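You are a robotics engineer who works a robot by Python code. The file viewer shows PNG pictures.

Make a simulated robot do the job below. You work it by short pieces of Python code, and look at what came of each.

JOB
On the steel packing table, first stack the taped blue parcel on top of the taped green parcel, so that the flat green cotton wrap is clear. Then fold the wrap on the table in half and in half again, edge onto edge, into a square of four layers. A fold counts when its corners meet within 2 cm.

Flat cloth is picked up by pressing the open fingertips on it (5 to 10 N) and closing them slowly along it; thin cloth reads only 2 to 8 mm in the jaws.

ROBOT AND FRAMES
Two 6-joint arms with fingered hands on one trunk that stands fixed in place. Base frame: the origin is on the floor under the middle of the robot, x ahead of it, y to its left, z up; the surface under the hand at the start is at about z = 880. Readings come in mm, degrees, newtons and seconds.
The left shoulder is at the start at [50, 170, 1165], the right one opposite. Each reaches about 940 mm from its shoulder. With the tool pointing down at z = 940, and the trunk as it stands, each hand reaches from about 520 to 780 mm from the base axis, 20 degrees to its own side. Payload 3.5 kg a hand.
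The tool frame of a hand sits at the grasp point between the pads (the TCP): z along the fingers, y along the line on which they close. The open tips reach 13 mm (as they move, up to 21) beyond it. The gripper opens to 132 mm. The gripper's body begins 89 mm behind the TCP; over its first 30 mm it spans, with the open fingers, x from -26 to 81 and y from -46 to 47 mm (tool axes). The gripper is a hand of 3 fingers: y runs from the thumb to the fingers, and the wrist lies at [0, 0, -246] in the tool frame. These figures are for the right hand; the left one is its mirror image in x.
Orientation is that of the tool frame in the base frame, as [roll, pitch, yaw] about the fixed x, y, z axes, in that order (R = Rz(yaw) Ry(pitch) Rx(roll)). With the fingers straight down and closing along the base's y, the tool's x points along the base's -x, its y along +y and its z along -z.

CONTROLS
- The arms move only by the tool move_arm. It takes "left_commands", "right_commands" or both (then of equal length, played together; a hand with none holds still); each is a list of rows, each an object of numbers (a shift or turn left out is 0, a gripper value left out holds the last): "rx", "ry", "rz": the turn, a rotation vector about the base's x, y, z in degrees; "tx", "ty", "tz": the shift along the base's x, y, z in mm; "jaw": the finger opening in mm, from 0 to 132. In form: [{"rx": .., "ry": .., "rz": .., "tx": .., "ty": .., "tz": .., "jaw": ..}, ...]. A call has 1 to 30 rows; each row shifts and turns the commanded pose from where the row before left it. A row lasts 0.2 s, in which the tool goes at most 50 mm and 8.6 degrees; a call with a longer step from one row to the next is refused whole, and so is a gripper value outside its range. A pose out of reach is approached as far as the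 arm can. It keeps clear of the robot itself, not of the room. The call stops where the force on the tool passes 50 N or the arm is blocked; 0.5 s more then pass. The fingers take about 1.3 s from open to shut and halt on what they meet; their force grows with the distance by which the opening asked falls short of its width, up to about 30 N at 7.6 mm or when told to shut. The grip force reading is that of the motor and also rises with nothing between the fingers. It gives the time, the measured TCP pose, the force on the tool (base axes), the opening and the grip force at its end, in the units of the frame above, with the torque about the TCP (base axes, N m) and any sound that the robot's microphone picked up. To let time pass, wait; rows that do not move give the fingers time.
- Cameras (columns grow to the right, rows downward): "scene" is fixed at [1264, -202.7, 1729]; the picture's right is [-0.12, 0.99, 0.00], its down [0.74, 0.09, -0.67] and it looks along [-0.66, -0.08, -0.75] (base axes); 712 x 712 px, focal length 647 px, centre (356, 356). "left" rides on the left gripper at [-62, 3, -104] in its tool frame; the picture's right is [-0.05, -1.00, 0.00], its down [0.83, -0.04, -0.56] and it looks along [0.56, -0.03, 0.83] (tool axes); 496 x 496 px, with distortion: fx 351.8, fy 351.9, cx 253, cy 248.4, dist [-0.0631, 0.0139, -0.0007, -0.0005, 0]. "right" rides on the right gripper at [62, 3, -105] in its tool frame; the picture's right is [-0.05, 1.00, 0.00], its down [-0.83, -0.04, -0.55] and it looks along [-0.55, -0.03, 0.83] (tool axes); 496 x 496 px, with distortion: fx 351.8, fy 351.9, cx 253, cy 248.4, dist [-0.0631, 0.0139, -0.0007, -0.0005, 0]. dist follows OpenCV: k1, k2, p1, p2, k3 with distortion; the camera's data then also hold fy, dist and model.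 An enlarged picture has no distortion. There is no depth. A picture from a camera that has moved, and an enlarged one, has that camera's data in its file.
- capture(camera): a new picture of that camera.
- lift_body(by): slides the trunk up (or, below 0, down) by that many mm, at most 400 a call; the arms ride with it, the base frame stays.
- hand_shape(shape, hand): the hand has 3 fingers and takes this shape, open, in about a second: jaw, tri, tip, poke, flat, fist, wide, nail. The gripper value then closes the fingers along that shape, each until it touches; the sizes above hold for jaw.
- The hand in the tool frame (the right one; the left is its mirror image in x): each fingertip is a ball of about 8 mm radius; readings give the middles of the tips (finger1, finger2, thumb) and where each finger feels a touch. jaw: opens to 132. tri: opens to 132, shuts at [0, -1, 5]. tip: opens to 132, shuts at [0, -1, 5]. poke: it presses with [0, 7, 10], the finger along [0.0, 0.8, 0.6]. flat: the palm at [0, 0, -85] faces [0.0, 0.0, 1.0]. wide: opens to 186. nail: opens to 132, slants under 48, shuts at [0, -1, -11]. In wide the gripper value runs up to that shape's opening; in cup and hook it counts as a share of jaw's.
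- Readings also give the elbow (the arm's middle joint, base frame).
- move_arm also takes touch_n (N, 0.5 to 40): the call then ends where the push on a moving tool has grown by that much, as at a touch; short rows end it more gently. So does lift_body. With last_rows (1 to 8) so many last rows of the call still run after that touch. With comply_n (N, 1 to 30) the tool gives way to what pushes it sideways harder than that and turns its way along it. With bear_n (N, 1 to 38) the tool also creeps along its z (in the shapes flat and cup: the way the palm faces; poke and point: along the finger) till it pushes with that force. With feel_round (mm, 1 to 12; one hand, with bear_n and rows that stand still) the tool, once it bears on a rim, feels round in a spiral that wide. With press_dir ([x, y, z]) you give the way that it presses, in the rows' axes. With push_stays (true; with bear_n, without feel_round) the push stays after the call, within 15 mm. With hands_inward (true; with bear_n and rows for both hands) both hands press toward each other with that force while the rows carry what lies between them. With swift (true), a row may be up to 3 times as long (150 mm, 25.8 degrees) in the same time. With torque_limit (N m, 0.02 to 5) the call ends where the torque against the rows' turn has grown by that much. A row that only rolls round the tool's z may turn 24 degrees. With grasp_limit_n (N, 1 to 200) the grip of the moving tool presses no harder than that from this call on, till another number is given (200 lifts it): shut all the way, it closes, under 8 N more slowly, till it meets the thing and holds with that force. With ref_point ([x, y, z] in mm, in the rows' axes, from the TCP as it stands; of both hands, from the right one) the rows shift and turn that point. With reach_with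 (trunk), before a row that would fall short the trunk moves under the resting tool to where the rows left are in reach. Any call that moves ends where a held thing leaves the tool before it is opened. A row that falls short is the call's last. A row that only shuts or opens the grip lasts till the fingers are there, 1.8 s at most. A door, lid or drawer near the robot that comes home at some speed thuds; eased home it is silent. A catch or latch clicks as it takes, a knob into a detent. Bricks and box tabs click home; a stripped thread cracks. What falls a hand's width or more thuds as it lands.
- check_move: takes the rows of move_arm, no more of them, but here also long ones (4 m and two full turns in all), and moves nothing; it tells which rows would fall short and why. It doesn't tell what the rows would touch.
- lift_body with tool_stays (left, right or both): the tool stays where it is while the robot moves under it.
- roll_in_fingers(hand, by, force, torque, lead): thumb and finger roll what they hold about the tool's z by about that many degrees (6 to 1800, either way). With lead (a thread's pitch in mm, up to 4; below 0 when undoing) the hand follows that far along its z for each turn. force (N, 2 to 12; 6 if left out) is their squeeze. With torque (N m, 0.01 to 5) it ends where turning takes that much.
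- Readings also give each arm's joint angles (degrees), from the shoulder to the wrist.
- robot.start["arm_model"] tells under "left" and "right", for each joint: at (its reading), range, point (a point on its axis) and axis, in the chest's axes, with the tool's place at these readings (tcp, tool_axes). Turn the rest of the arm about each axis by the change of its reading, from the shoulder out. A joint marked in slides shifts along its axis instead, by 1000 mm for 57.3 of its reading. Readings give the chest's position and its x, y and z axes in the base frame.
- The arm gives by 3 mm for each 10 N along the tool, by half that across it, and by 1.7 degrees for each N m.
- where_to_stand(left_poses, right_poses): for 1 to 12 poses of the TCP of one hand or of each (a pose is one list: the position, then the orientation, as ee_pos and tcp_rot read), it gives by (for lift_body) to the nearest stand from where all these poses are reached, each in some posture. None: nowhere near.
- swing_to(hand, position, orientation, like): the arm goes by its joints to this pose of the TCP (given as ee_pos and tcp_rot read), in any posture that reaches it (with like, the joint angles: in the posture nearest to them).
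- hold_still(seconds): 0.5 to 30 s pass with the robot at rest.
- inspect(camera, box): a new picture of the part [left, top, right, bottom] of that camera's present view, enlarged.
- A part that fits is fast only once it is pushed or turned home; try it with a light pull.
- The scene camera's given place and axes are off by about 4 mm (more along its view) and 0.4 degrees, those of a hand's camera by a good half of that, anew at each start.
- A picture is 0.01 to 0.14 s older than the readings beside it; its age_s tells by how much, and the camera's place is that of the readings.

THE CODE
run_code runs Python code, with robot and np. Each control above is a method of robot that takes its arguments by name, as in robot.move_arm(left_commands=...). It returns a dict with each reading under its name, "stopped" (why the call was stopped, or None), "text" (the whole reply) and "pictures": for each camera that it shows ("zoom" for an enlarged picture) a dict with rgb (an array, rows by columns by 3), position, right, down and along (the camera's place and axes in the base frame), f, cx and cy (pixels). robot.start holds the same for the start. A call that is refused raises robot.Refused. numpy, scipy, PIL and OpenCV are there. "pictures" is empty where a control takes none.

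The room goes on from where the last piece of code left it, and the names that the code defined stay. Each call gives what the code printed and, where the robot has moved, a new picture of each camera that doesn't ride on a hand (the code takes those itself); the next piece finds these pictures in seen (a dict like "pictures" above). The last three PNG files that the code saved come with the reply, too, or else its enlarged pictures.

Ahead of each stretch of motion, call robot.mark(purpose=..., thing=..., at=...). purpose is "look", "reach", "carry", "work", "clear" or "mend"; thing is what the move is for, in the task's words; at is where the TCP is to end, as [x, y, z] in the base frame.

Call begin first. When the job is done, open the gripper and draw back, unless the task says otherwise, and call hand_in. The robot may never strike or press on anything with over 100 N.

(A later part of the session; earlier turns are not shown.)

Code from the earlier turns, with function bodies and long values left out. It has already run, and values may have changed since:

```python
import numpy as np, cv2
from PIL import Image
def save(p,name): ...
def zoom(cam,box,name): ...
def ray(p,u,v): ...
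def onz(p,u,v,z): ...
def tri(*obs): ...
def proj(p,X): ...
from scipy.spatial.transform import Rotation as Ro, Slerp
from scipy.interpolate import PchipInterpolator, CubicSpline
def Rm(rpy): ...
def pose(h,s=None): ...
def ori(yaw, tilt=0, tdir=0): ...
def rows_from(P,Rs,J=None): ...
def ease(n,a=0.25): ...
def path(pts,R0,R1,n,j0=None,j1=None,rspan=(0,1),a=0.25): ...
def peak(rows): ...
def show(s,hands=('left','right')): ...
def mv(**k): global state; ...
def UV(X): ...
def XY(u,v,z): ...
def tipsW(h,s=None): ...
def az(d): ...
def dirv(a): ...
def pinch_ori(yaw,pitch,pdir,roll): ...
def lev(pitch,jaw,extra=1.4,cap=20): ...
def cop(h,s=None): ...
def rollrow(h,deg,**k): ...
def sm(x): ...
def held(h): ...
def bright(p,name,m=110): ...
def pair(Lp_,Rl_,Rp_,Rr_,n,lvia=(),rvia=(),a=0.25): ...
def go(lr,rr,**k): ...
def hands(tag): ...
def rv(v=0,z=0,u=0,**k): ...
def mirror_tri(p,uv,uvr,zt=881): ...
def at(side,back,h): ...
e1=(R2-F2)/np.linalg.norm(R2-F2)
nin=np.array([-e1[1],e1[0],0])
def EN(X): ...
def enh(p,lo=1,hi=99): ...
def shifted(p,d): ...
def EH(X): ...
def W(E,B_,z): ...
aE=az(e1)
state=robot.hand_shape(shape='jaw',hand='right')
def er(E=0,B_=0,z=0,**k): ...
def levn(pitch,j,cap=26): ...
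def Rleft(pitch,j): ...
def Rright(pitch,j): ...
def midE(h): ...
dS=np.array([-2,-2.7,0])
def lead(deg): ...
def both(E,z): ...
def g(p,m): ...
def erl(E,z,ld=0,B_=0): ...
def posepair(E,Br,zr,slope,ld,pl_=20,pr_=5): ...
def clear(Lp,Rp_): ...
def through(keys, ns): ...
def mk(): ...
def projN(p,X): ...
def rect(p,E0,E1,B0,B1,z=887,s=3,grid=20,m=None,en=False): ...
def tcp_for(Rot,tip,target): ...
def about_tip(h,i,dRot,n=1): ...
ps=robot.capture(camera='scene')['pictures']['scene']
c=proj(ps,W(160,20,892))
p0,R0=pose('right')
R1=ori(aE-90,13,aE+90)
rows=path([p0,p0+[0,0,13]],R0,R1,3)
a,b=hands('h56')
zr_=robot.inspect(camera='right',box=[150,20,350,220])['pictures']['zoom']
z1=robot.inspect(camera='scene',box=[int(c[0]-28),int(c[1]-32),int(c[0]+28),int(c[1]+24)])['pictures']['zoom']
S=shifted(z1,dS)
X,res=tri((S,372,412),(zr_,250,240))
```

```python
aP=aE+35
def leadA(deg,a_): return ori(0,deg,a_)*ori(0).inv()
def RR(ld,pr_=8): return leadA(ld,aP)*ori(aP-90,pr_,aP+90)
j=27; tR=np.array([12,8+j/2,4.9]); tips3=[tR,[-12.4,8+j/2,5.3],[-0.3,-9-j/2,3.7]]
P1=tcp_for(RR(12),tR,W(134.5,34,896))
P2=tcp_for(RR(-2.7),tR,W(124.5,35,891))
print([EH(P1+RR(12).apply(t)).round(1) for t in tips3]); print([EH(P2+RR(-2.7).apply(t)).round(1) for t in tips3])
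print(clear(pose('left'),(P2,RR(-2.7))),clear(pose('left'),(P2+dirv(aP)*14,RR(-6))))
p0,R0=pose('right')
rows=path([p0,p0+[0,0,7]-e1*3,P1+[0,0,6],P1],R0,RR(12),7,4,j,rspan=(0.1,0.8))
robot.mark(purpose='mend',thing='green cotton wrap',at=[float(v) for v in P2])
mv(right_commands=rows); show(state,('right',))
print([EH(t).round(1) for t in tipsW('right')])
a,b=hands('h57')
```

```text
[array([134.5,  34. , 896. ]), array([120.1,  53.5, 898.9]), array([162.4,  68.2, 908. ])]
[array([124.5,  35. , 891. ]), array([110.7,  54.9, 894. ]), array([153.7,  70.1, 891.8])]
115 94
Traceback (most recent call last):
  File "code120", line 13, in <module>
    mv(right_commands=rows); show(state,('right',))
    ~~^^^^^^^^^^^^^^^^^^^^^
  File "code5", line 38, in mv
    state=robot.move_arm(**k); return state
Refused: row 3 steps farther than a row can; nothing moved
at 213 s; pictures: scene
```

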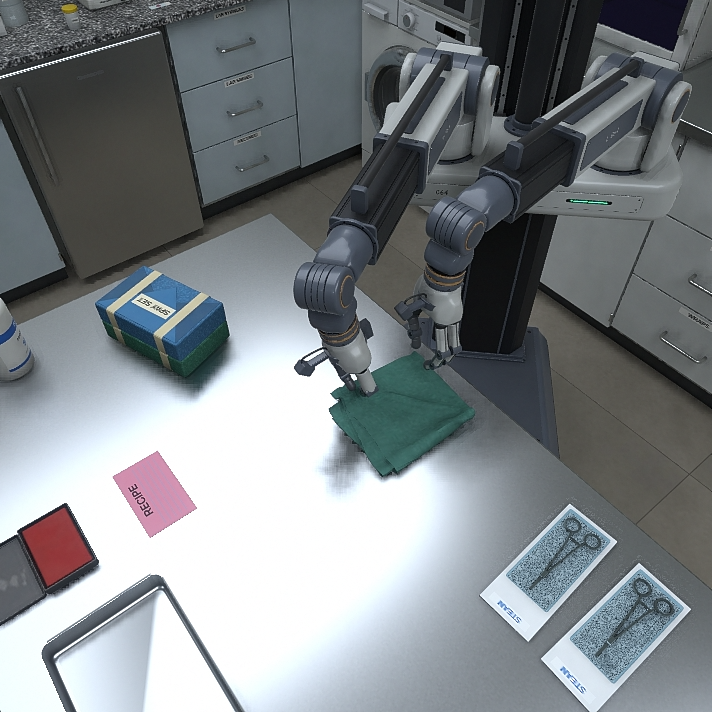

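```python
n=8
rows=path([p0,p0+[0,0,7]-e1*3,P1+[0,0,6],P1],R0,RR(12),n,4,j,rspan=(0.0,1.0),a=0.15)
pl0,Rl0=pose('left'); RL2=ori(aE+90,17,aE-90)
lrows=path([pl0,pl0+nin*3],Rl0,RL2,n)
print(clear((pl0+nin*3,RL2),(P2+dirv(aP)*14,RR(-6))),[round(np.linalg.norm([r['rx'],r['ry'],r['rz']]),1) for r in rows])
robot.mark(purpose='mend',thing='green cotton wrap',at=[float(v) for v in P2])
if go(lrows,rows):
    show(state,('right',))
    print([EH(t).round(1) for t in tipsW('right')])
    a,b=hands('h57')
```

```text
121 [np.float64(2.9), np.float64(5.2), np.float64(5.2), np.float64(5.2), np.float64(5.2), np.float64(5.2), np.float64(5.2), np.float64(2.9)]
t 215.2 stopped None
right [586.3, -286.8, 906.6] [-168.0, 7.9, -13.2] F [0.0, 0.1, 0.5] M [0.01, 0.01, 0.0] open 27.2 grip 0.1 tips [[11.3, 22.9, 4.8], [-11.2, 21.6, 5.9], [-0.5, -23.5, 4.0]] q [17.3, 88.3, 0.0, 9.3, 11.5, -96.8, 87.2]
    left joints allow a turn about the tool's z of: [240.0, -100.0]
    right joints allow a turn about the tool's z of: [80.0, -260.0]
    chest position: [0.4, -1.2, 1163.6]
[array([132.8,  33.5, 895.7]), array([120.5,  52.3, 898. ]), array([162.7,  68.9, 907.6])]
at 215 s; pictures: scene, h57.png
```

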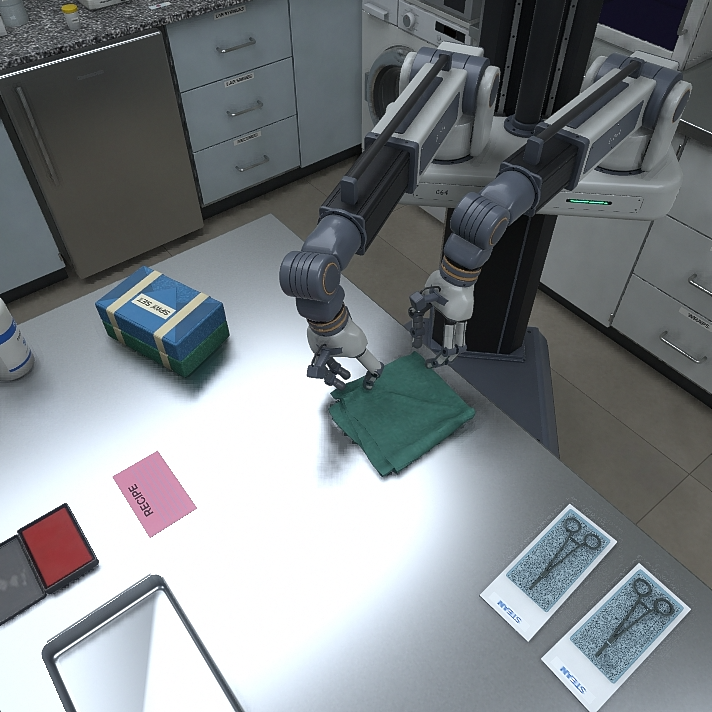

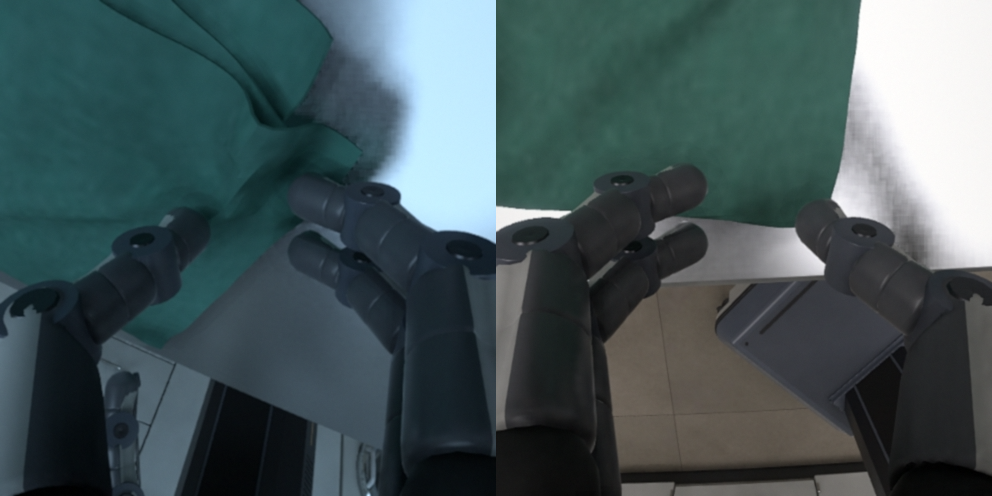

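```python
p0,R0=pose('right'); tR=np.array([12,22,4.9]); tip0=p0+R0.apply(tR)
sl=Slerp([0,1],Ro.concatenate([R0,RR(-2.7)]))
seq=[((1.5,0.5,-3.5),0),((1.5,0.5,-4.8),0),((1.5,0.5,-4.8),0),((1.5,0.5,-4.8),0),((-1.5,1,-4.8),0),((-4.5,1.5,-4.8),0.1),((-7.5,1.5,-4.8),0.3),((-8.5,1.5,-4.8),0.55),((-8.5,1.5,-4.8),0.8),((-8.5,1.5,-4.8),1.0)]
Rs=[R0]+[sl(t) for _,t in seq]
P=[p0]+[tip0+e1*d[0]+nin*d[1]+[0,0,d[2]]-Rr.apply(tR) for (d,_),Rr in zip(seq,Rs[1:])]
robot.mark(purpose='mend',thing='green cotton wrap',at=[float(v) for v in P[-1]])
mv(right_commands=rows_from(P,Rs),bear_n=2,press_dir=[0,0,-1])
mv(right_commands=[{},{},{},{}],bear_n=8,press_dir=[0,0,-1]); show(state,('right',))
print([EH(t).round(1) for t in tipsW('right')]); print(cop('right'))
a,b=hands('h58')
Image.fromarray(rect(b,100,230,-30,130,z=884,s=4,m=100)).save('r58.png')
```

```text
t 218.6 stopped None
right [579.8, -288.9, 897.0] [177.6, 7.8, -15.7] F [1.4, 1.7, 8.2] M [0.18, -0.05, 0.03] open 28.0 grip 0.0 tips [[12.3, 21.5, 4.8], [-11.2, 21.6, 5.9], [-0.3, -22.1, 4.4]] q [11.8, 87.7, 0.0, 9.0, -1.9, -95.6, 93.9]
    left_mean force: [0.24, 0.11, 0.21]
    right_mean force: [0.77, 0.58, 5.74]
    right joints allow a turn about the tool's z of: [70.0, -260.0]
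    chest position: [1.8, -0.4, 1163.6]
[array([126.3,  34.9, 891.5]), array([112.9,  54.2, 893.6]), array([155. ,  70.1, 891.8])]
(array([  0.3, -31.4,  10.8]), array([0.8, 0.6, 5.7]))
at 219 s; pictures: scene, h58.png, r58.png
```

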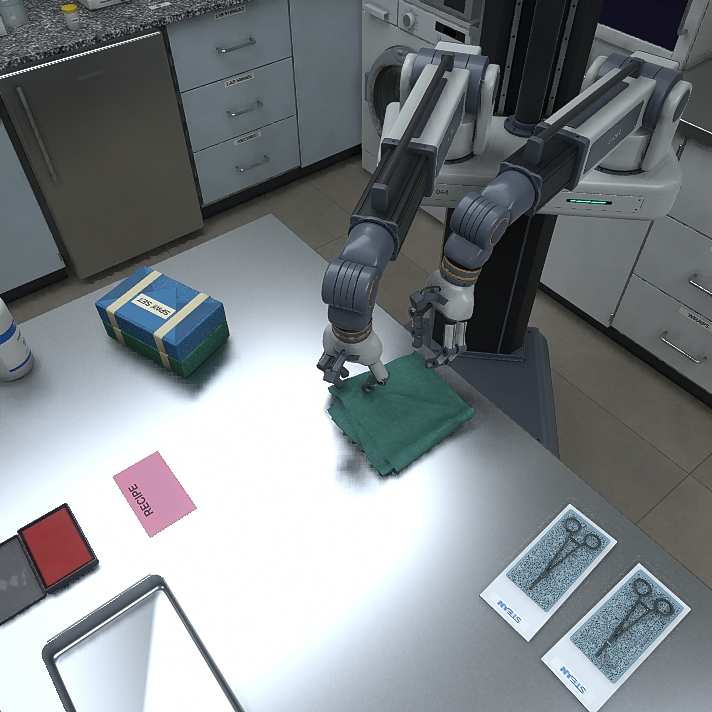

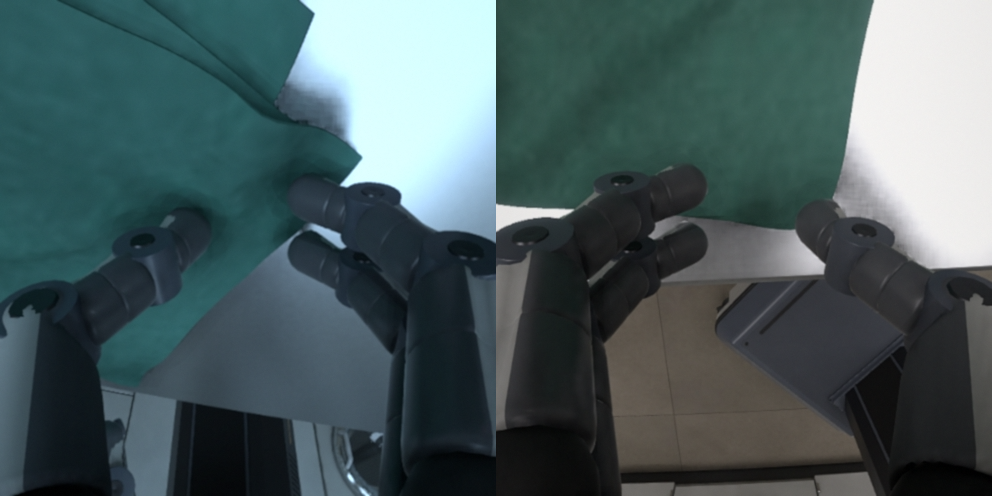

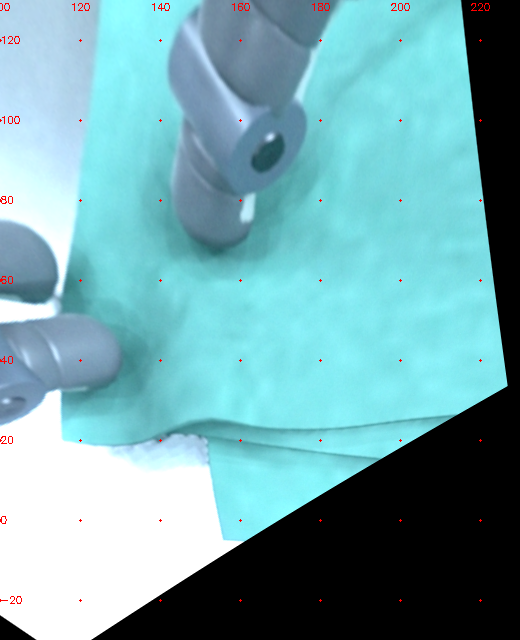

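```python
robot.mark(purpose='reach',thing='green cotton wrap',at=[float(v) for v in pose('right')[0]+dirv(aP)*14])
mv(right_commands=about_tip('right',2,leadA(1.5,aP))+[{},{},{}],bear_n=8,press_dir=[0,0,-1])
cp,F=cop('right'); print(cp,F,[EH(t).round(1) for t in tipsW('right')])
if -14<cp[1]<16:
    ax=np.degrees(leadA(1,aP).as_rotvec()); u=dirv(aP)
    js=[23,19,15,11,7,3,0,0]; sh=[2,2,2,2,2,2,2,0.5]; ld=[0,0,-0.2,-0.3,-0.4,-0.5,-0.3,0]
    rows=[dict(tx=float(u[0]*s),ty=float(u[1]*s),rx=float(ax[0]*l),ry=float(ax[1]*l),jaw=j_) for j_,s,l in zip(js,sh,ld)]
    mv(right_commands=rows,bear_n=8,press_dir=[0,0,-1],grasp_limit_n=15); show(state,('right',))
    print([EH(t).round(1) for t in tipsW('right')]); print(cop('right'))
    a,b=hands('h59')
    zr_=robot.inspect(camera='right',box=[150,40,350,240])['pictures']['zoom']; bright(zr_,'zr59.png',100)
```

```text
[10.3 -5.7 10.6] [ 0.2 -0.2  7.8] [array([126. ,  33.5, 889.4]), array([112.6,  52.7, 891.4]), array([155.8,  68.8, 890.9])]
t 222.0 stopped None
right [583.3, -275.9, 893.7] [177.0, 7.6, -16.1] F [-1.0, -1.2, 9.7] M [-0.09, -0.09, -0.04] open 6.2 grip 15.1 tips [[11.6, 7.4, 3.0], [-12.3, 7.3, 2.2], [0.3, -5.3, 1.0]] q [10.1, 87.4, 0.0, 9.0, -2.3, -95.3, 95.8]
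    right joints allow a turn about the tool's z of: [70.0, -260.0]
    chest position: [1.6, -0.5, 1163.6]
[array([148.6,  51.1, 889.6]), array([135.5,  70.7, 893.5]), array([153. ,  67.4, 892.4])]
(array([13.7,  4. , 10.5]), array([-1. , -1.2,  9.7]))
at 222 s; pictures: scene, h59.png, zr59.png
```

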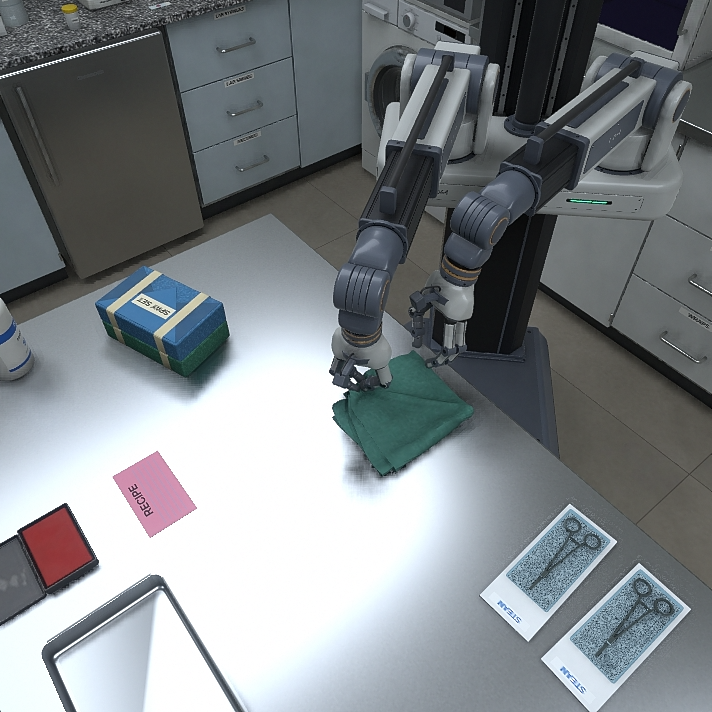

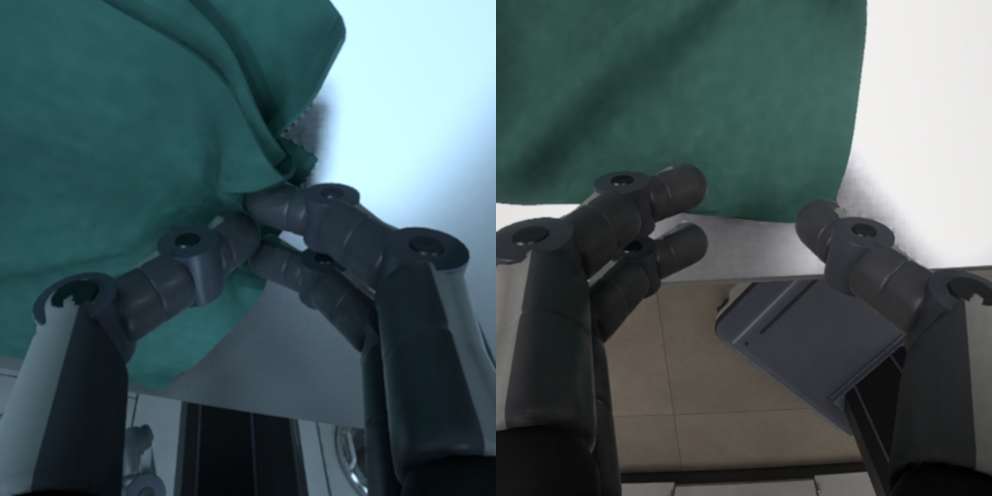

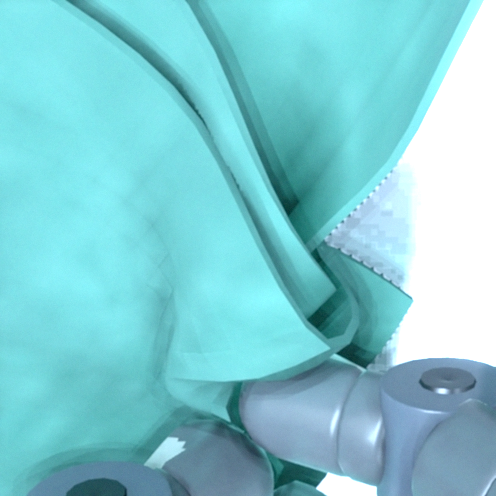

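```python
p0,R0=pose('right')
R1=ori(0,14,aE+90)*ori(0).inv()*ori(aP-90-10)
rows=path([p0,p0+[0,0,10],p0+[0,0,25]-nin*2],R0,R1,4,rspan=(0.2,1))
robot.mark(purpose='work',thing='green cotton wrap',at=[float(v) for v in p0+[0,0,25]])
mv(right_commands=rows); show(state,('right',))
print([EH(t).round(1) for t in tipsW('right')])
a,b=hands('h60')
zr_=robot.inspect(camera='right',box=[150,20,370,240])['pictures']['zoom']; bright(zr_,'zr60.png',100)
c=proj(ps,W(165,40,895))
z1=robot.inspect(camera='scene',box=[int(c[0]-45),int(c[1]-45),int(c[0]+45),int(c[1]+45)])['pictures']['zoom']; bright(z1,'zs60.png',150)
```

```text
t 223.3 stopped None
right [584.8, -277.5, 917.7] [-174.0, 12.7, -24.3] F [0.2, 0.6, 0.0] M [0.01, 0.02, -0.04] open 4.3 grip 14.9 tips [[11.5, 7.1, 4.4], [-12.4, 6.4, 3.1], [0.3, -5.3, 1.0]] q [14.9, 89.3, 0.0, 9.9, 8.1, -100.7, 100.9]
    right joints allow a turn about the tool's z of: [70.0, -270.0]
    chest position: [1.8, -0.4, 1163.8]
[array([147.2,  50.4, 910.2]), array([137.6,  71.4, 916.8]), array([153.6,  64.6, 917.2])]
at 223 s; pictures: scene, h60.png, zr60.png, zs60.png
```

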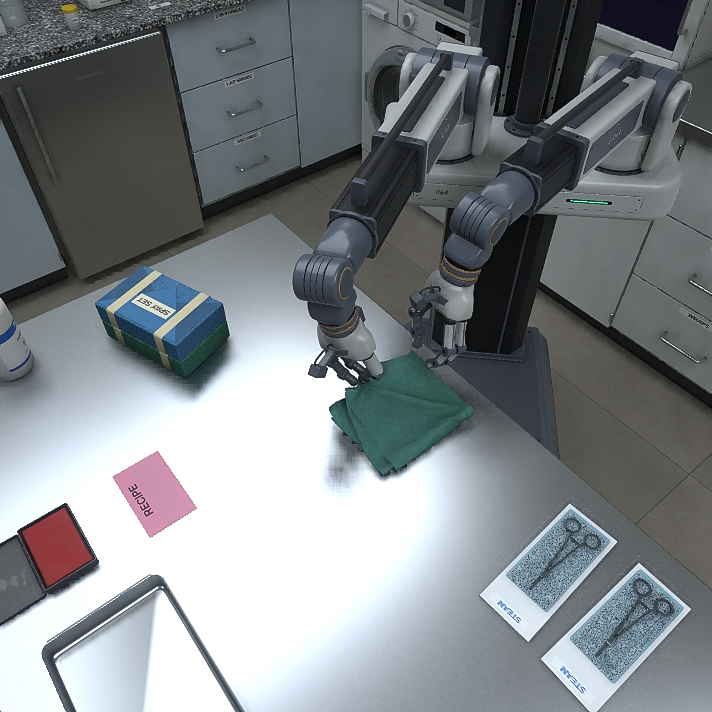

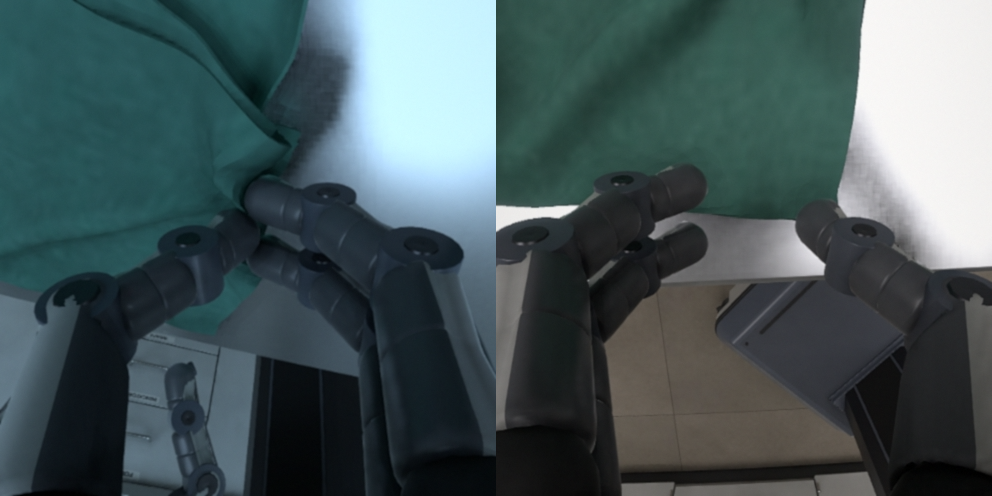

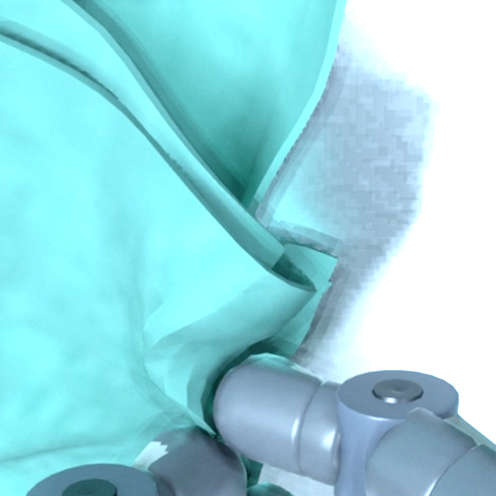

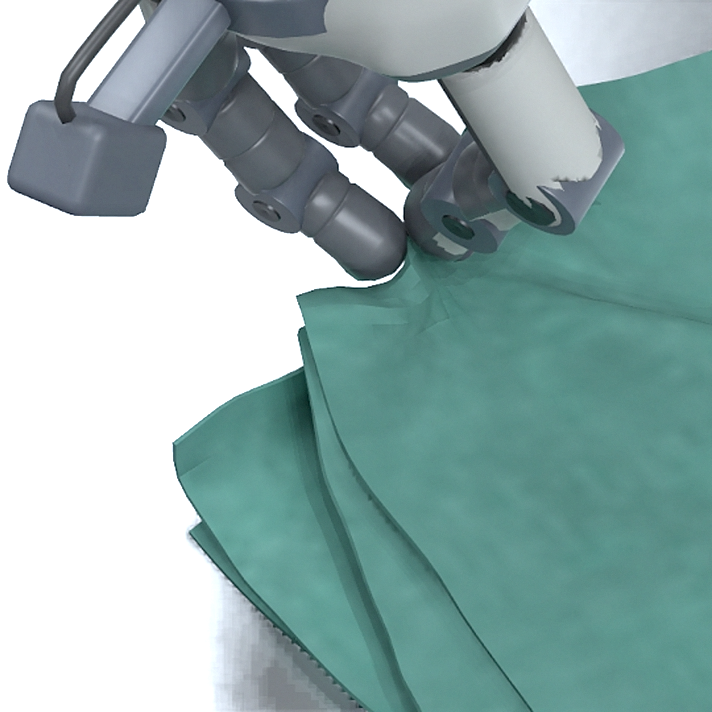

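```python
S=shifted(z1,dS)
for nm,s_,r_ in [('Ltop',(297,295),(315,290)),('Ftop',(299,330),(283,255))]:
    X,res=tri((S,*s_),(zr_,*r_)); print(nm,EH(X).round(1),res)
# heights along R's end edge: intersect scene rays with the right camera's edge curve
edge=np.array([(345,0),(335,50),(322,85),(300,125),(275,170),(255,210)],float)
for s_ in [(174,445),(215,412),(260,388),(303,368)]:
    best=None
    for z in np.arange(880,925,0.5):
        X=onz(S,*s_,z); q=proj(zr_,X)
        d=min(np.linalg.norm(q-(edge[i]+(edge[i+1]-edge[i])*t)) for i in range(len(edge)-1) for t in np.linspace(0,1,20))
        if best is None or d<best[0]: best=(round(d,1),EH(X).round(1))
    print(s_,best)
print('N',EH(onz(S,190,533,882)).round(1))
zr2=robot.inspect(camera='right',box=[180,170,320,310])['pictures']['zoom']; bright(zr2,'zr60b.png',90)
c2=proj(ps,W(150,55,910))
z2=robot.inspect(camera='scene',box=[int(c2[0]-20),int(c2[1]-20),int(c2[0]+20),int(c2[1]+20)])['pictures']['zoom']; bright(z2,'zs60b.png',150)
```

```text
Ltop [150.1  31.6 908.8] [0.0, 0.0]
Ftop [155.9  29.  906.3] [0.9, 0.9]
(174, 445) (np.float64(67.4), array([155. ,  -1.9, 887.5]))
(215, 412) (np.float64(0.8), array([160. ,   5.3, 899. ]))
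(260, 388) (np.float64(0.8), array([159.8,  16.3, 899. ]))
(303, 368) (np.float64(1.0), array([160.6,  26.2, 899.5]))
N [172.3  -8.9 882. ]
at 223 s; pictures: zr60b.png, zs60b.png
```

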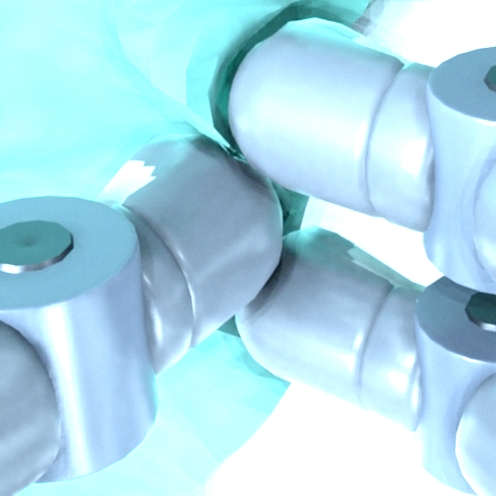

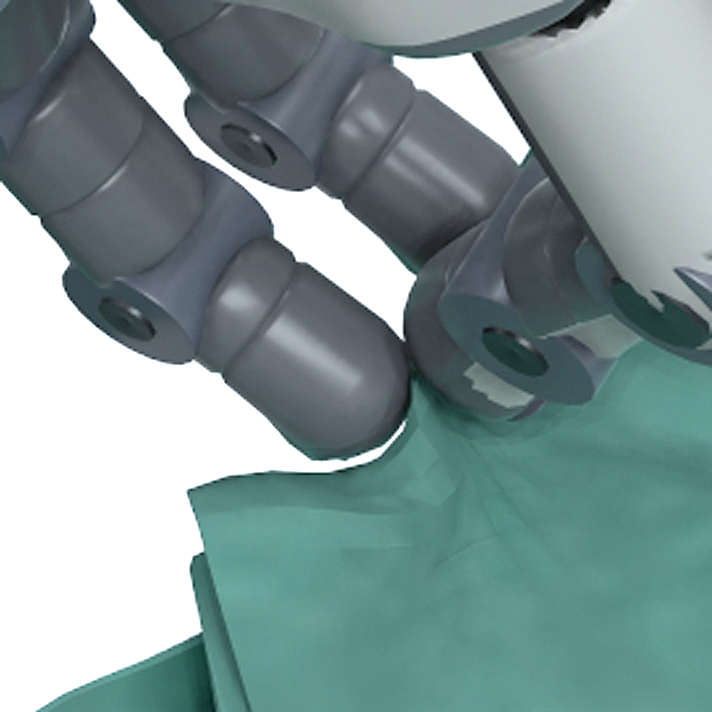

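```python
Image.fromarray(rect(a,100,240,100,220,z=884,s=5,m=130)).save('r60l.png')
c2=proj(ps,W(160,175,885))
z2=robot.inspect(camera='scene',box=[int(c2[0]-35),int(c2[1]-35),int(c2[0]+35),int(c2[1]+35)])['pictures']['zoom']; bright(z2,'zs60c.png',150)
zl_=robot.inspect(camera='left',box=[200,120,380,300])['pictures']['zoom']; Image.fromarray(enh(zl_)).save('zl60.png')
for pl_ in (3,6,9): print(pl_,clear((W(162,178,897),lead(2.7)*ori(aE+90,pl_,aE-90)),pose('right')),clear((W(176,178,897),lead(5)*ori(aE+90,pl_,aE-90)),pose('right')))
```

```text
3 111 114
6 118 122
9 126 130
at 223 s; pictures: r60l.png, zs60c.png, zl60.png
```

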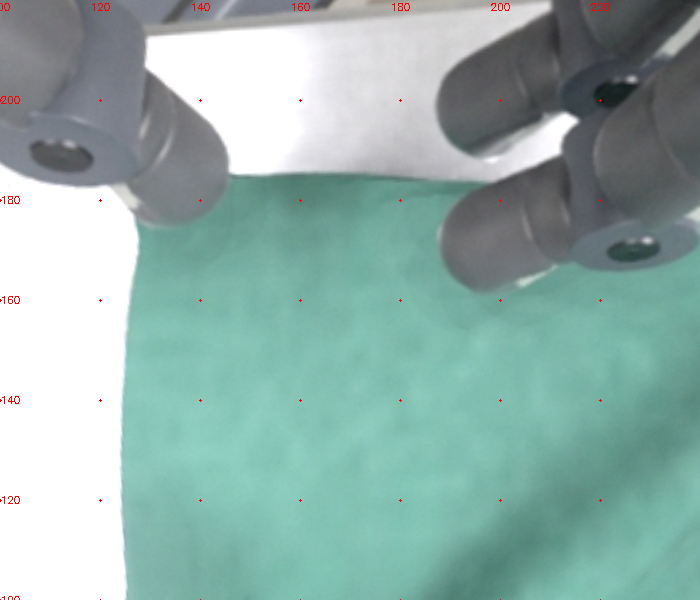

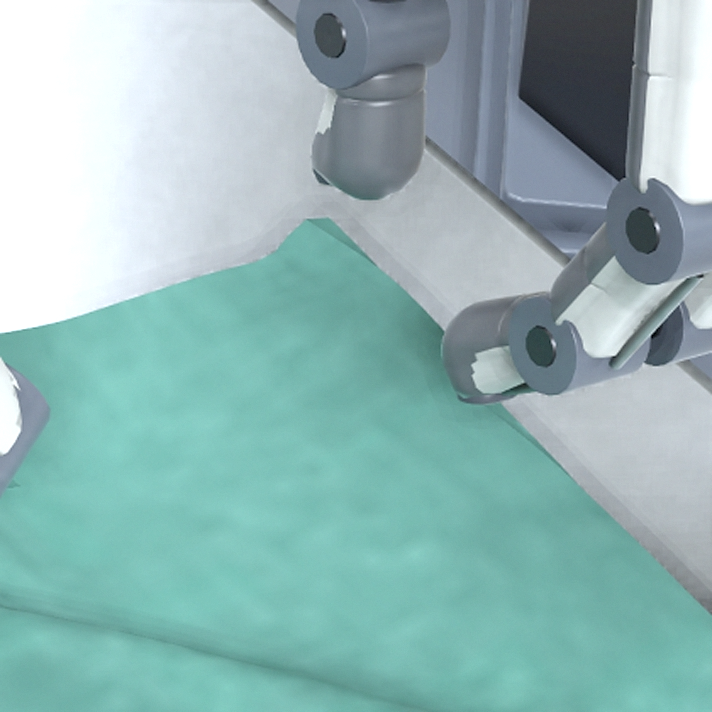

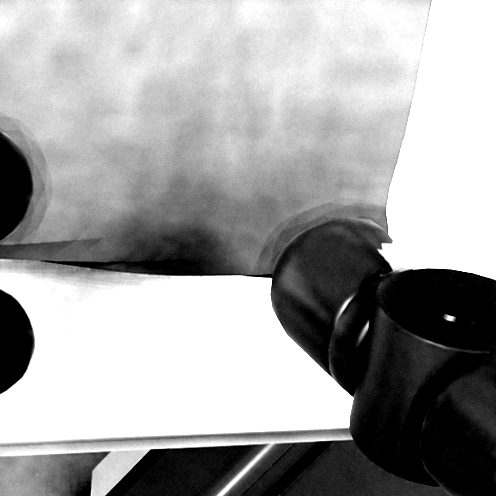

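```python
aQ=aE+4
def RL(ld,pl_=4): return leadA(ld,aQ)*ori(aQ+90,pl_,aQ-90)
j=31; tT=np.array([-0.2,-24.3,3.7]); tips3=[[-12.2,23.7,5.4],[12.3,23.9,5.0],tT]
P1=tcp_for(RL(2.5),tT,W(133.5,174.5,898))
print([EH(P1+RL(2.5).apply(t)).round(1) for t in tips3], clear((P1,RL(2.5)),pose('right')))
pl0,Rl0=pose('left')
rows=path([pl0,P1+[0,0,10],P1],Rl0,RL(2.5),5,rspan=(0,0.85))
robot.mark(purpose='reach',thing='green cotton wrap',at=[float(v) for v in P1-[0,0,8]])
mv(left_commands=rows)
print([EH(t).round(1) for t in tipsW('left')],state['left_wrist_force'],state['right_wrist_force'])
if np.linalg.norm(state['left_wrist_force'])<3:
    mv(left_commands=[dict(tz=-4),dict(tz=-2),{},{},{}],bear_n=8,press_dir=[0,0,-1]); show(state)
    print([EH(t).round(1) for t in tipsW('left')]); print(cop('left'))
a,b=hands('h61')
Image.fromarray(rect(a,100,240,100,220,z=883,s=5,m=130)).save('r61l.png')
```

```text
[array([182.2, 165.8, 899.2]), array([180.8, 190.2, 897.9]), array([133.5, 174.5, 898. ])] 108
[array([182.2, 166.1, 901.2]), array([180.9, 190.8, 899.9]), array([133.7, 174.7, 899.8])] [0.8, -0.4, 0.1] [0.0, -0.2, -0.4]
t 226.3 stopped None
left [517.2, -183.2, 895.6] [177.6, 4.4, 133.7] F [0.0, 0.4, 9.3] M [-0.17, 0.17, 0.0] open 32.1 grip 0.2 tips [[-12.2, 23.7, 5.5], [12.5, 24.2, 4.9], [-0.2, -24.0, 3.7]] q [-37.7, 87.7, 0.0, 8.4, -1.6, -83.0, 81.7]
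right [584.5, -277.3, 917.5] [-174.1, 12.7, -24.3] F [-0.7, -0.1, -0.4] M [0.0, -0.03, 0.0] open 3.6 grip 14.8 tips [[11.5, 7.1, 4.4], [-12.0, 5.8, 3.9], [0.3, -5.3, 1.0]] q [14.8, 89.2, 0.0, 9.9, 8.0, -100.6, 100.8]
    left_mean force: [-0.32, -0.61, 10.28]
    right_mean force: [0.23, -0.07, 0.08]
    left joints allow a turn about the tool's z of: [250.0, -90.0]
    chest position: [-0.1, -0.1, 1163.5]
[array([181.8, 167.3, 892. ]), array([180.6, 191.9, 890.8]), array([133.4, 175.9, 890.9])]
(array([  0.6, -23.1,  11. ]), array([-0.3, -0.6, 10.3]))
at 226 s; pictures: scene, h61.png, r61l.png
```

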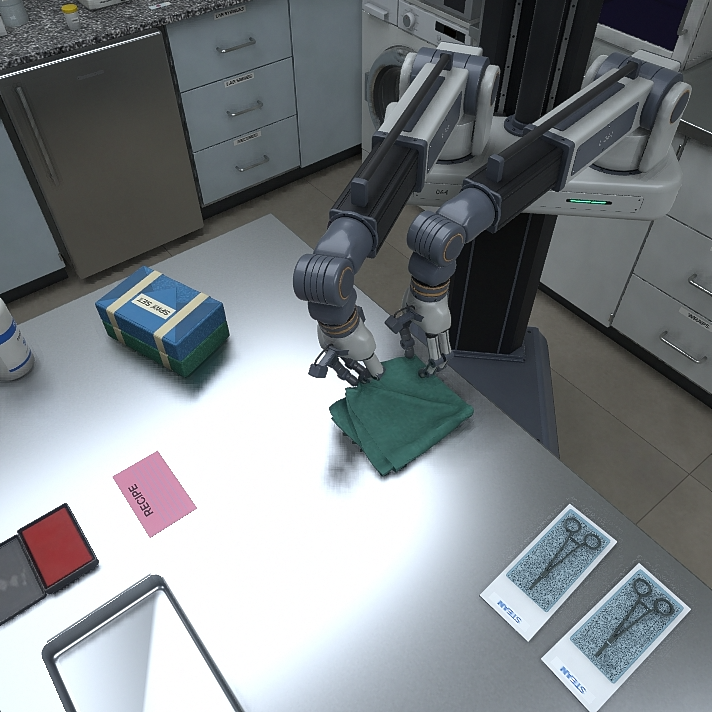

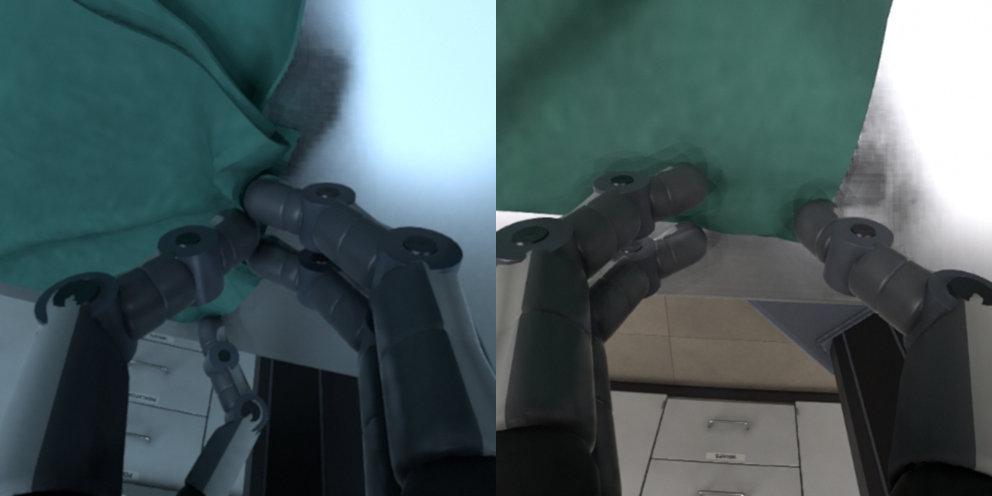

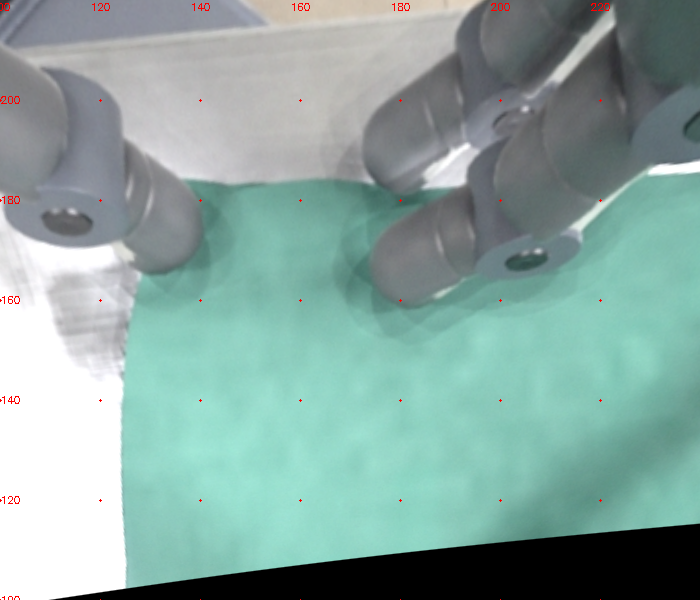

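```python
robot.mark(purpose='reach',thing='green cotton wrap',at=[float(v) for v in pose('left')[0]+dirv(aQ)*16])
mv(left_commands=about_tip('left',2,leadA(-1.4,aQ))+[{},{},{}],bear_n=8,press_dir=[0,0,-1])
cp,F=cop('left'); print(cp,F,[EH(t).round(1) for t in tipsW('left')])
def closeL():
    global a,b,zl_
    ax=np.degrees(leadA(1,aQ).as_rotvec()); u=dirv(aQ)
    js=[27,23,19,15,11,7,3,0,0]; sh=[2,2,2,2,2,2,2,1.5,0.5]; ld=[0.1,0.1,0.2,0.2,0.3,0.4,0.5,0.3,0]
    rows=[dict(tx=float(u[0]*s),ty=float(u[1]*s),rx=float(ax[0]*l),ry=float(ax[1]*l),jaw=j_) for j_,s,l in zip(js,sh,ld)]
    mv(left_commands=rows,bear_n=8,press_dir=[0,0,-1],grasp_limit_n=15); show(state,('left',))
    print([EH(t).round(1) for t in tipsW('left')]); print(cop('left'))
    a,b=hands('h62')
    zl_=robot.inspect(camera='left',box=[160,100,380,320])['pictures']['zoom']; bright(zl_,'zl62.png',130)
if -15<cp[1]<12: closeL()
```

```text
[  5.8 -28.   11.2] [0.4 0.3 7.9] [array([182.9, 164.6, 891.7]), array([181.7, 189.3, 890.4]), array([134.5, 173.4, 891.9])]
at 227 s; pictures: scene
```

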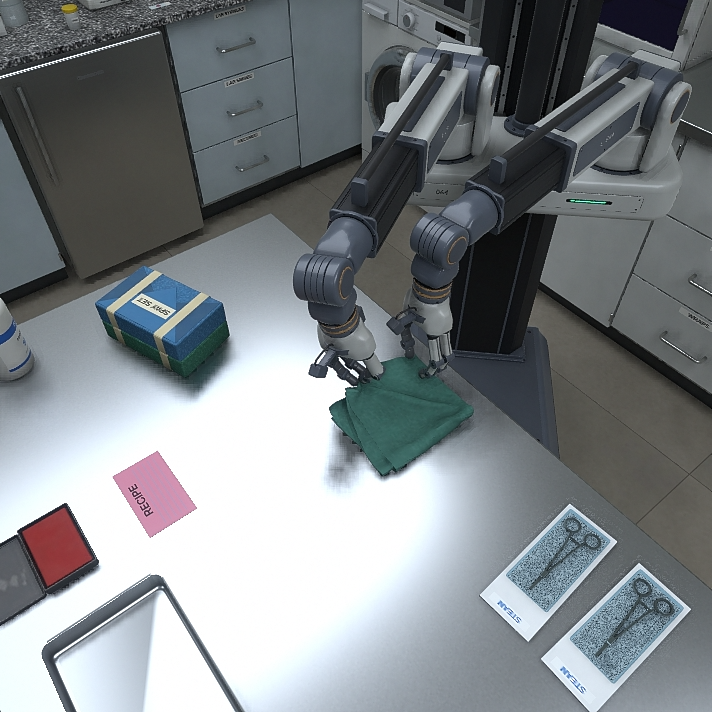

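```python
mv(left_commands=about_tip('left',2,leadA(-1.6,aQ))+[{},{},{}],bear_n=8,press_dir=[0,0,-1])
cp,F=cop('left'); print(cp,F,[EH(t).round(1) for t in tipsW('left')],state['left_tcp_rot'],[l for l in state['text'].split('\n') if 'touch' in l])
if -15<cp[1]<12 and cp[0]<3: closeL()
else: a,b=hands('h62')
```

```text
[-1.3 -2.7 12.2] [1.2 0.9 8.8] [array([182.1, 165.2, 891.9]), array([180.1, 189.3, 889.7]), array([132.8, 172.9, 891.5])] [-179.5, 4.3, 133.9] ['left_touch: [-, [16.0, 21.8, 14.7], -]']
t 231.0 stopped None
left [528.0, -173.4, 892.7] [178.6, 4.1, 133.8] F [-2.1, -1.4, 8.2] M [-0.06, 0.02, -0.02] open 8.2 grip 15.3 tips [[-12.4, 7.0, 2.0], [11.2, 6.2, 2.7], [0.5, -7.1, 1.3]] q [-35.9, 87.5, 0.0, 8.7, -0.6, -83.2, 79.8]
    left joints allow a turn about the tool's z of: [250.0, -90.0]
    chest position: [-0.2, -0.2, 1163.5]
[array([179.6, 166.8, 891.8]), array([177.2, 190.1, 889.4]), array([164.6, 178.6, 891.2])]
(array([-3.4, -3.5, 12.2]), array([-2.1, -1.4,  8.2]))
at 231 s; pictures: scene, h62.png, zl62.png
```

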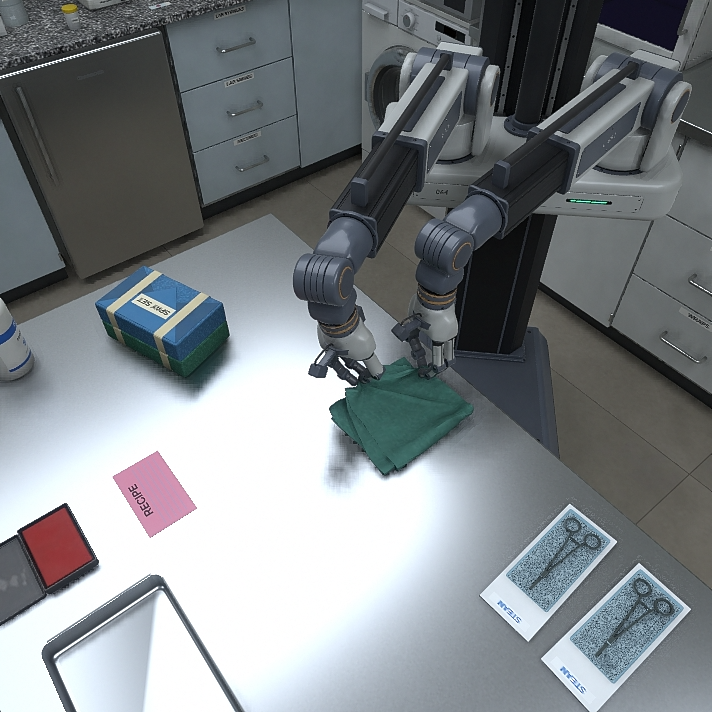

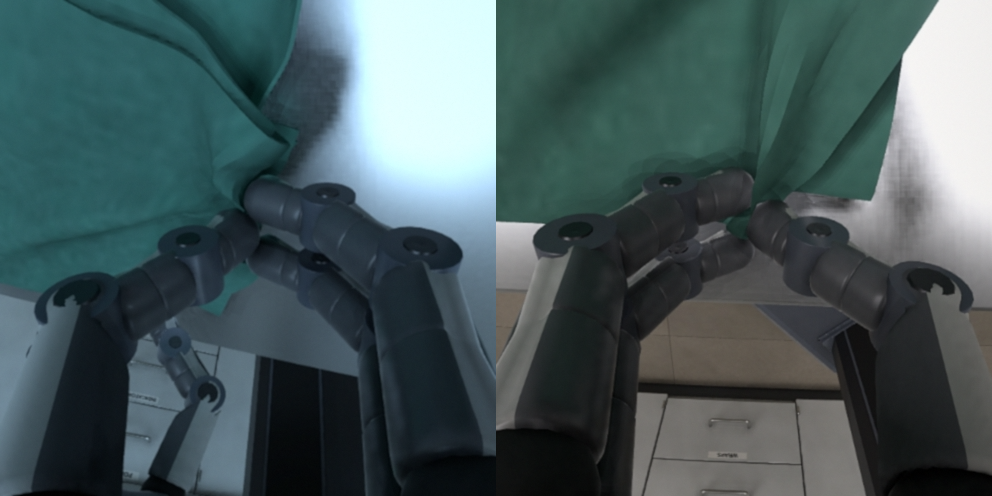

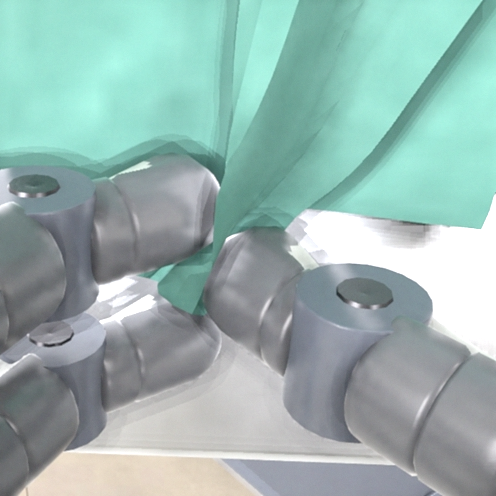

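```python
cR=onz(a,376,199,883); print('cR',EH(cR).round(1))
C1=W(165,-7,883); dv=cR-C1; dv[2]=0; print(np.linalg.norm(dv)); ev_=dv/np.linalg.norm(dv); eu_=np.array([ev_[1],-ev_[0],0]); aL=np.degrees(np.arctan2(eu_[1],eu_[0])); print('lower half turned by',aL-aE)
def LW(u,v,h): X=C1+eu_*u+ev_*v; X=X.copy(); X[2]=880.5+h; return X
def LU(X): d=np.array(X)-C1; return np.array([d@eu_,d@ev_,X[2]-880.5])
gR=np.array([6,1,3.]); gL=np.array([-6,0,2.])
def gp(h): p,Rr=pose(h); return p+Rr.apply(gR if h=='right' else gL)
print('grips',LU(gp('right')).round(1),LU(gp('left')).round(1),np.linalg.norm(gp('right')-gp('left')))
def hp(k):
    ur,vr,hr,ul,vl,hl,ld,pr_,pl_,yr,yl=k
    Rr=leadA(ld,aL)*leadA(pr_,aL+90)*ori(aE-90+yr); Rl=leadA(ld,aL)*leadA(pl_,aL-90)*ori(aE+90+yl)
    return (LW(ul,vl,hl)-Rl.apply(gL),Rl),(LW(ur,vr,hr)-Rr.apply(gR),Rr)
def thru(keys,ns):
    K=np.array(keys,float); tk=np.r_[0,np.cumsum(ns)]; f=PchipInterpolator(tk,K)
    P=[hp(f(t)) for t in range(1,tk[-1]+1)]; l0,r0=pose('left'),pose('right')
    print('clearance',min(clear(*p) for p in P),'span',[round(float(np.linalg.norm(f(t)[:3]-f(t)[3:6]))) for t in range(tk[-1]+1)])
    return rows_from([l0[0]]+[p[0][0] for p in P],[l0[1]]+[p[0][1] for p in P]),rows_from([r0[0]]+[p[1][0] for p in P],[r0[1]]+[p[1][1] for p in P])
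m0=(*LU(gp('right')),*LU(gp('left')),2,14,4,25,4)
m1=(40,46,62,55,164,48,6,12,9,25,8)
lr,rr=thru([m0,(10,54,42,39,170,24,3,14,6,25,5),m1],[2,3])
print([round(np.linalg.norm([r['rx'],r['ry'],r['rz']]),1) for r in rr],[round(np.linalg.norm([r['rx'],r['ry'],r['rz']]),1) for r in lr])
```

```text
cR [130.2 164.5 883. ]
174.9617614190393
lower half turned by 11.466676162994894
grips [-1.7 66.4 32.9] [ 42.7 174.6  10.6] 119.04590031721403
clearance 105 span [119, 120, 121, 121, 121, 120]
[np.float64(0.4), np.float64(0.6), np.float64(0.8), np.float64(1.2), np.float64(1.6)] [np.float64(1.7), np.float64(1.3), np.float64(1.4), np.float64(1.7), np.float64(1.9)]
at 231 s; pictures: none, as the robot has not moved
```

```python
robot.mark(purpose='work',thing='green cotton wrap',at=[float(v) for v in hp(m1)[1][0]])
if go(lr,rr):
    show(state)
    a,b=hands('h63')
    ps=robot.capture(camera='scene')['pictures']['scene']
    c=proj(ps,W(215,70,905))
    zs_=robot.inspect(camera='scene',box=[int(c[0]-80),int(c[1]-80),int(c[0]+80),int(c[1]+80)])['pictures']['zoom']; bright(zs_,'zs63.png',170)
```

```text
t 232.8 stopped None
left [545.2, -168.7, 927.4] [173.4, 8.5, 136.9] F [0.7, 0.3, -0.4] M [-0.01, 0.02, 0.03] open 7.5 grip 15.3 tips [[-12.4, 7.0, 2.0], [11.2, 6.2, 2.7], [-0.7, -5.8, 1.5]] q [-36.7, 90.5, 0.0, 8.0, -5.7, -81.3, 84.5]
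right [626.4, -257.5, 945.3] [-171.1, 10.2, -24.0] F [-1.1, -0.2, -0.4] M [0.03, 0.02, 0.0] open 3.5 grip 15.1 tips [[11.5, 7.1, 4.4], [-12.3, 5.5, 3.4], [0.3, -5.3, 1.0]] q [13.1, 92.0, 0.0, 11.2, 10.8, -100.1, 102.9]
    left joints allow a turn about the tool's z of: [250.0, -80.0]
    right joints allow a turn about the tool's z of: [70.0, -270.0]
    chest position: [0.2, -0.8, 1165.3]
at 234 s; pictures: scene, h63.png, zs63.png
```

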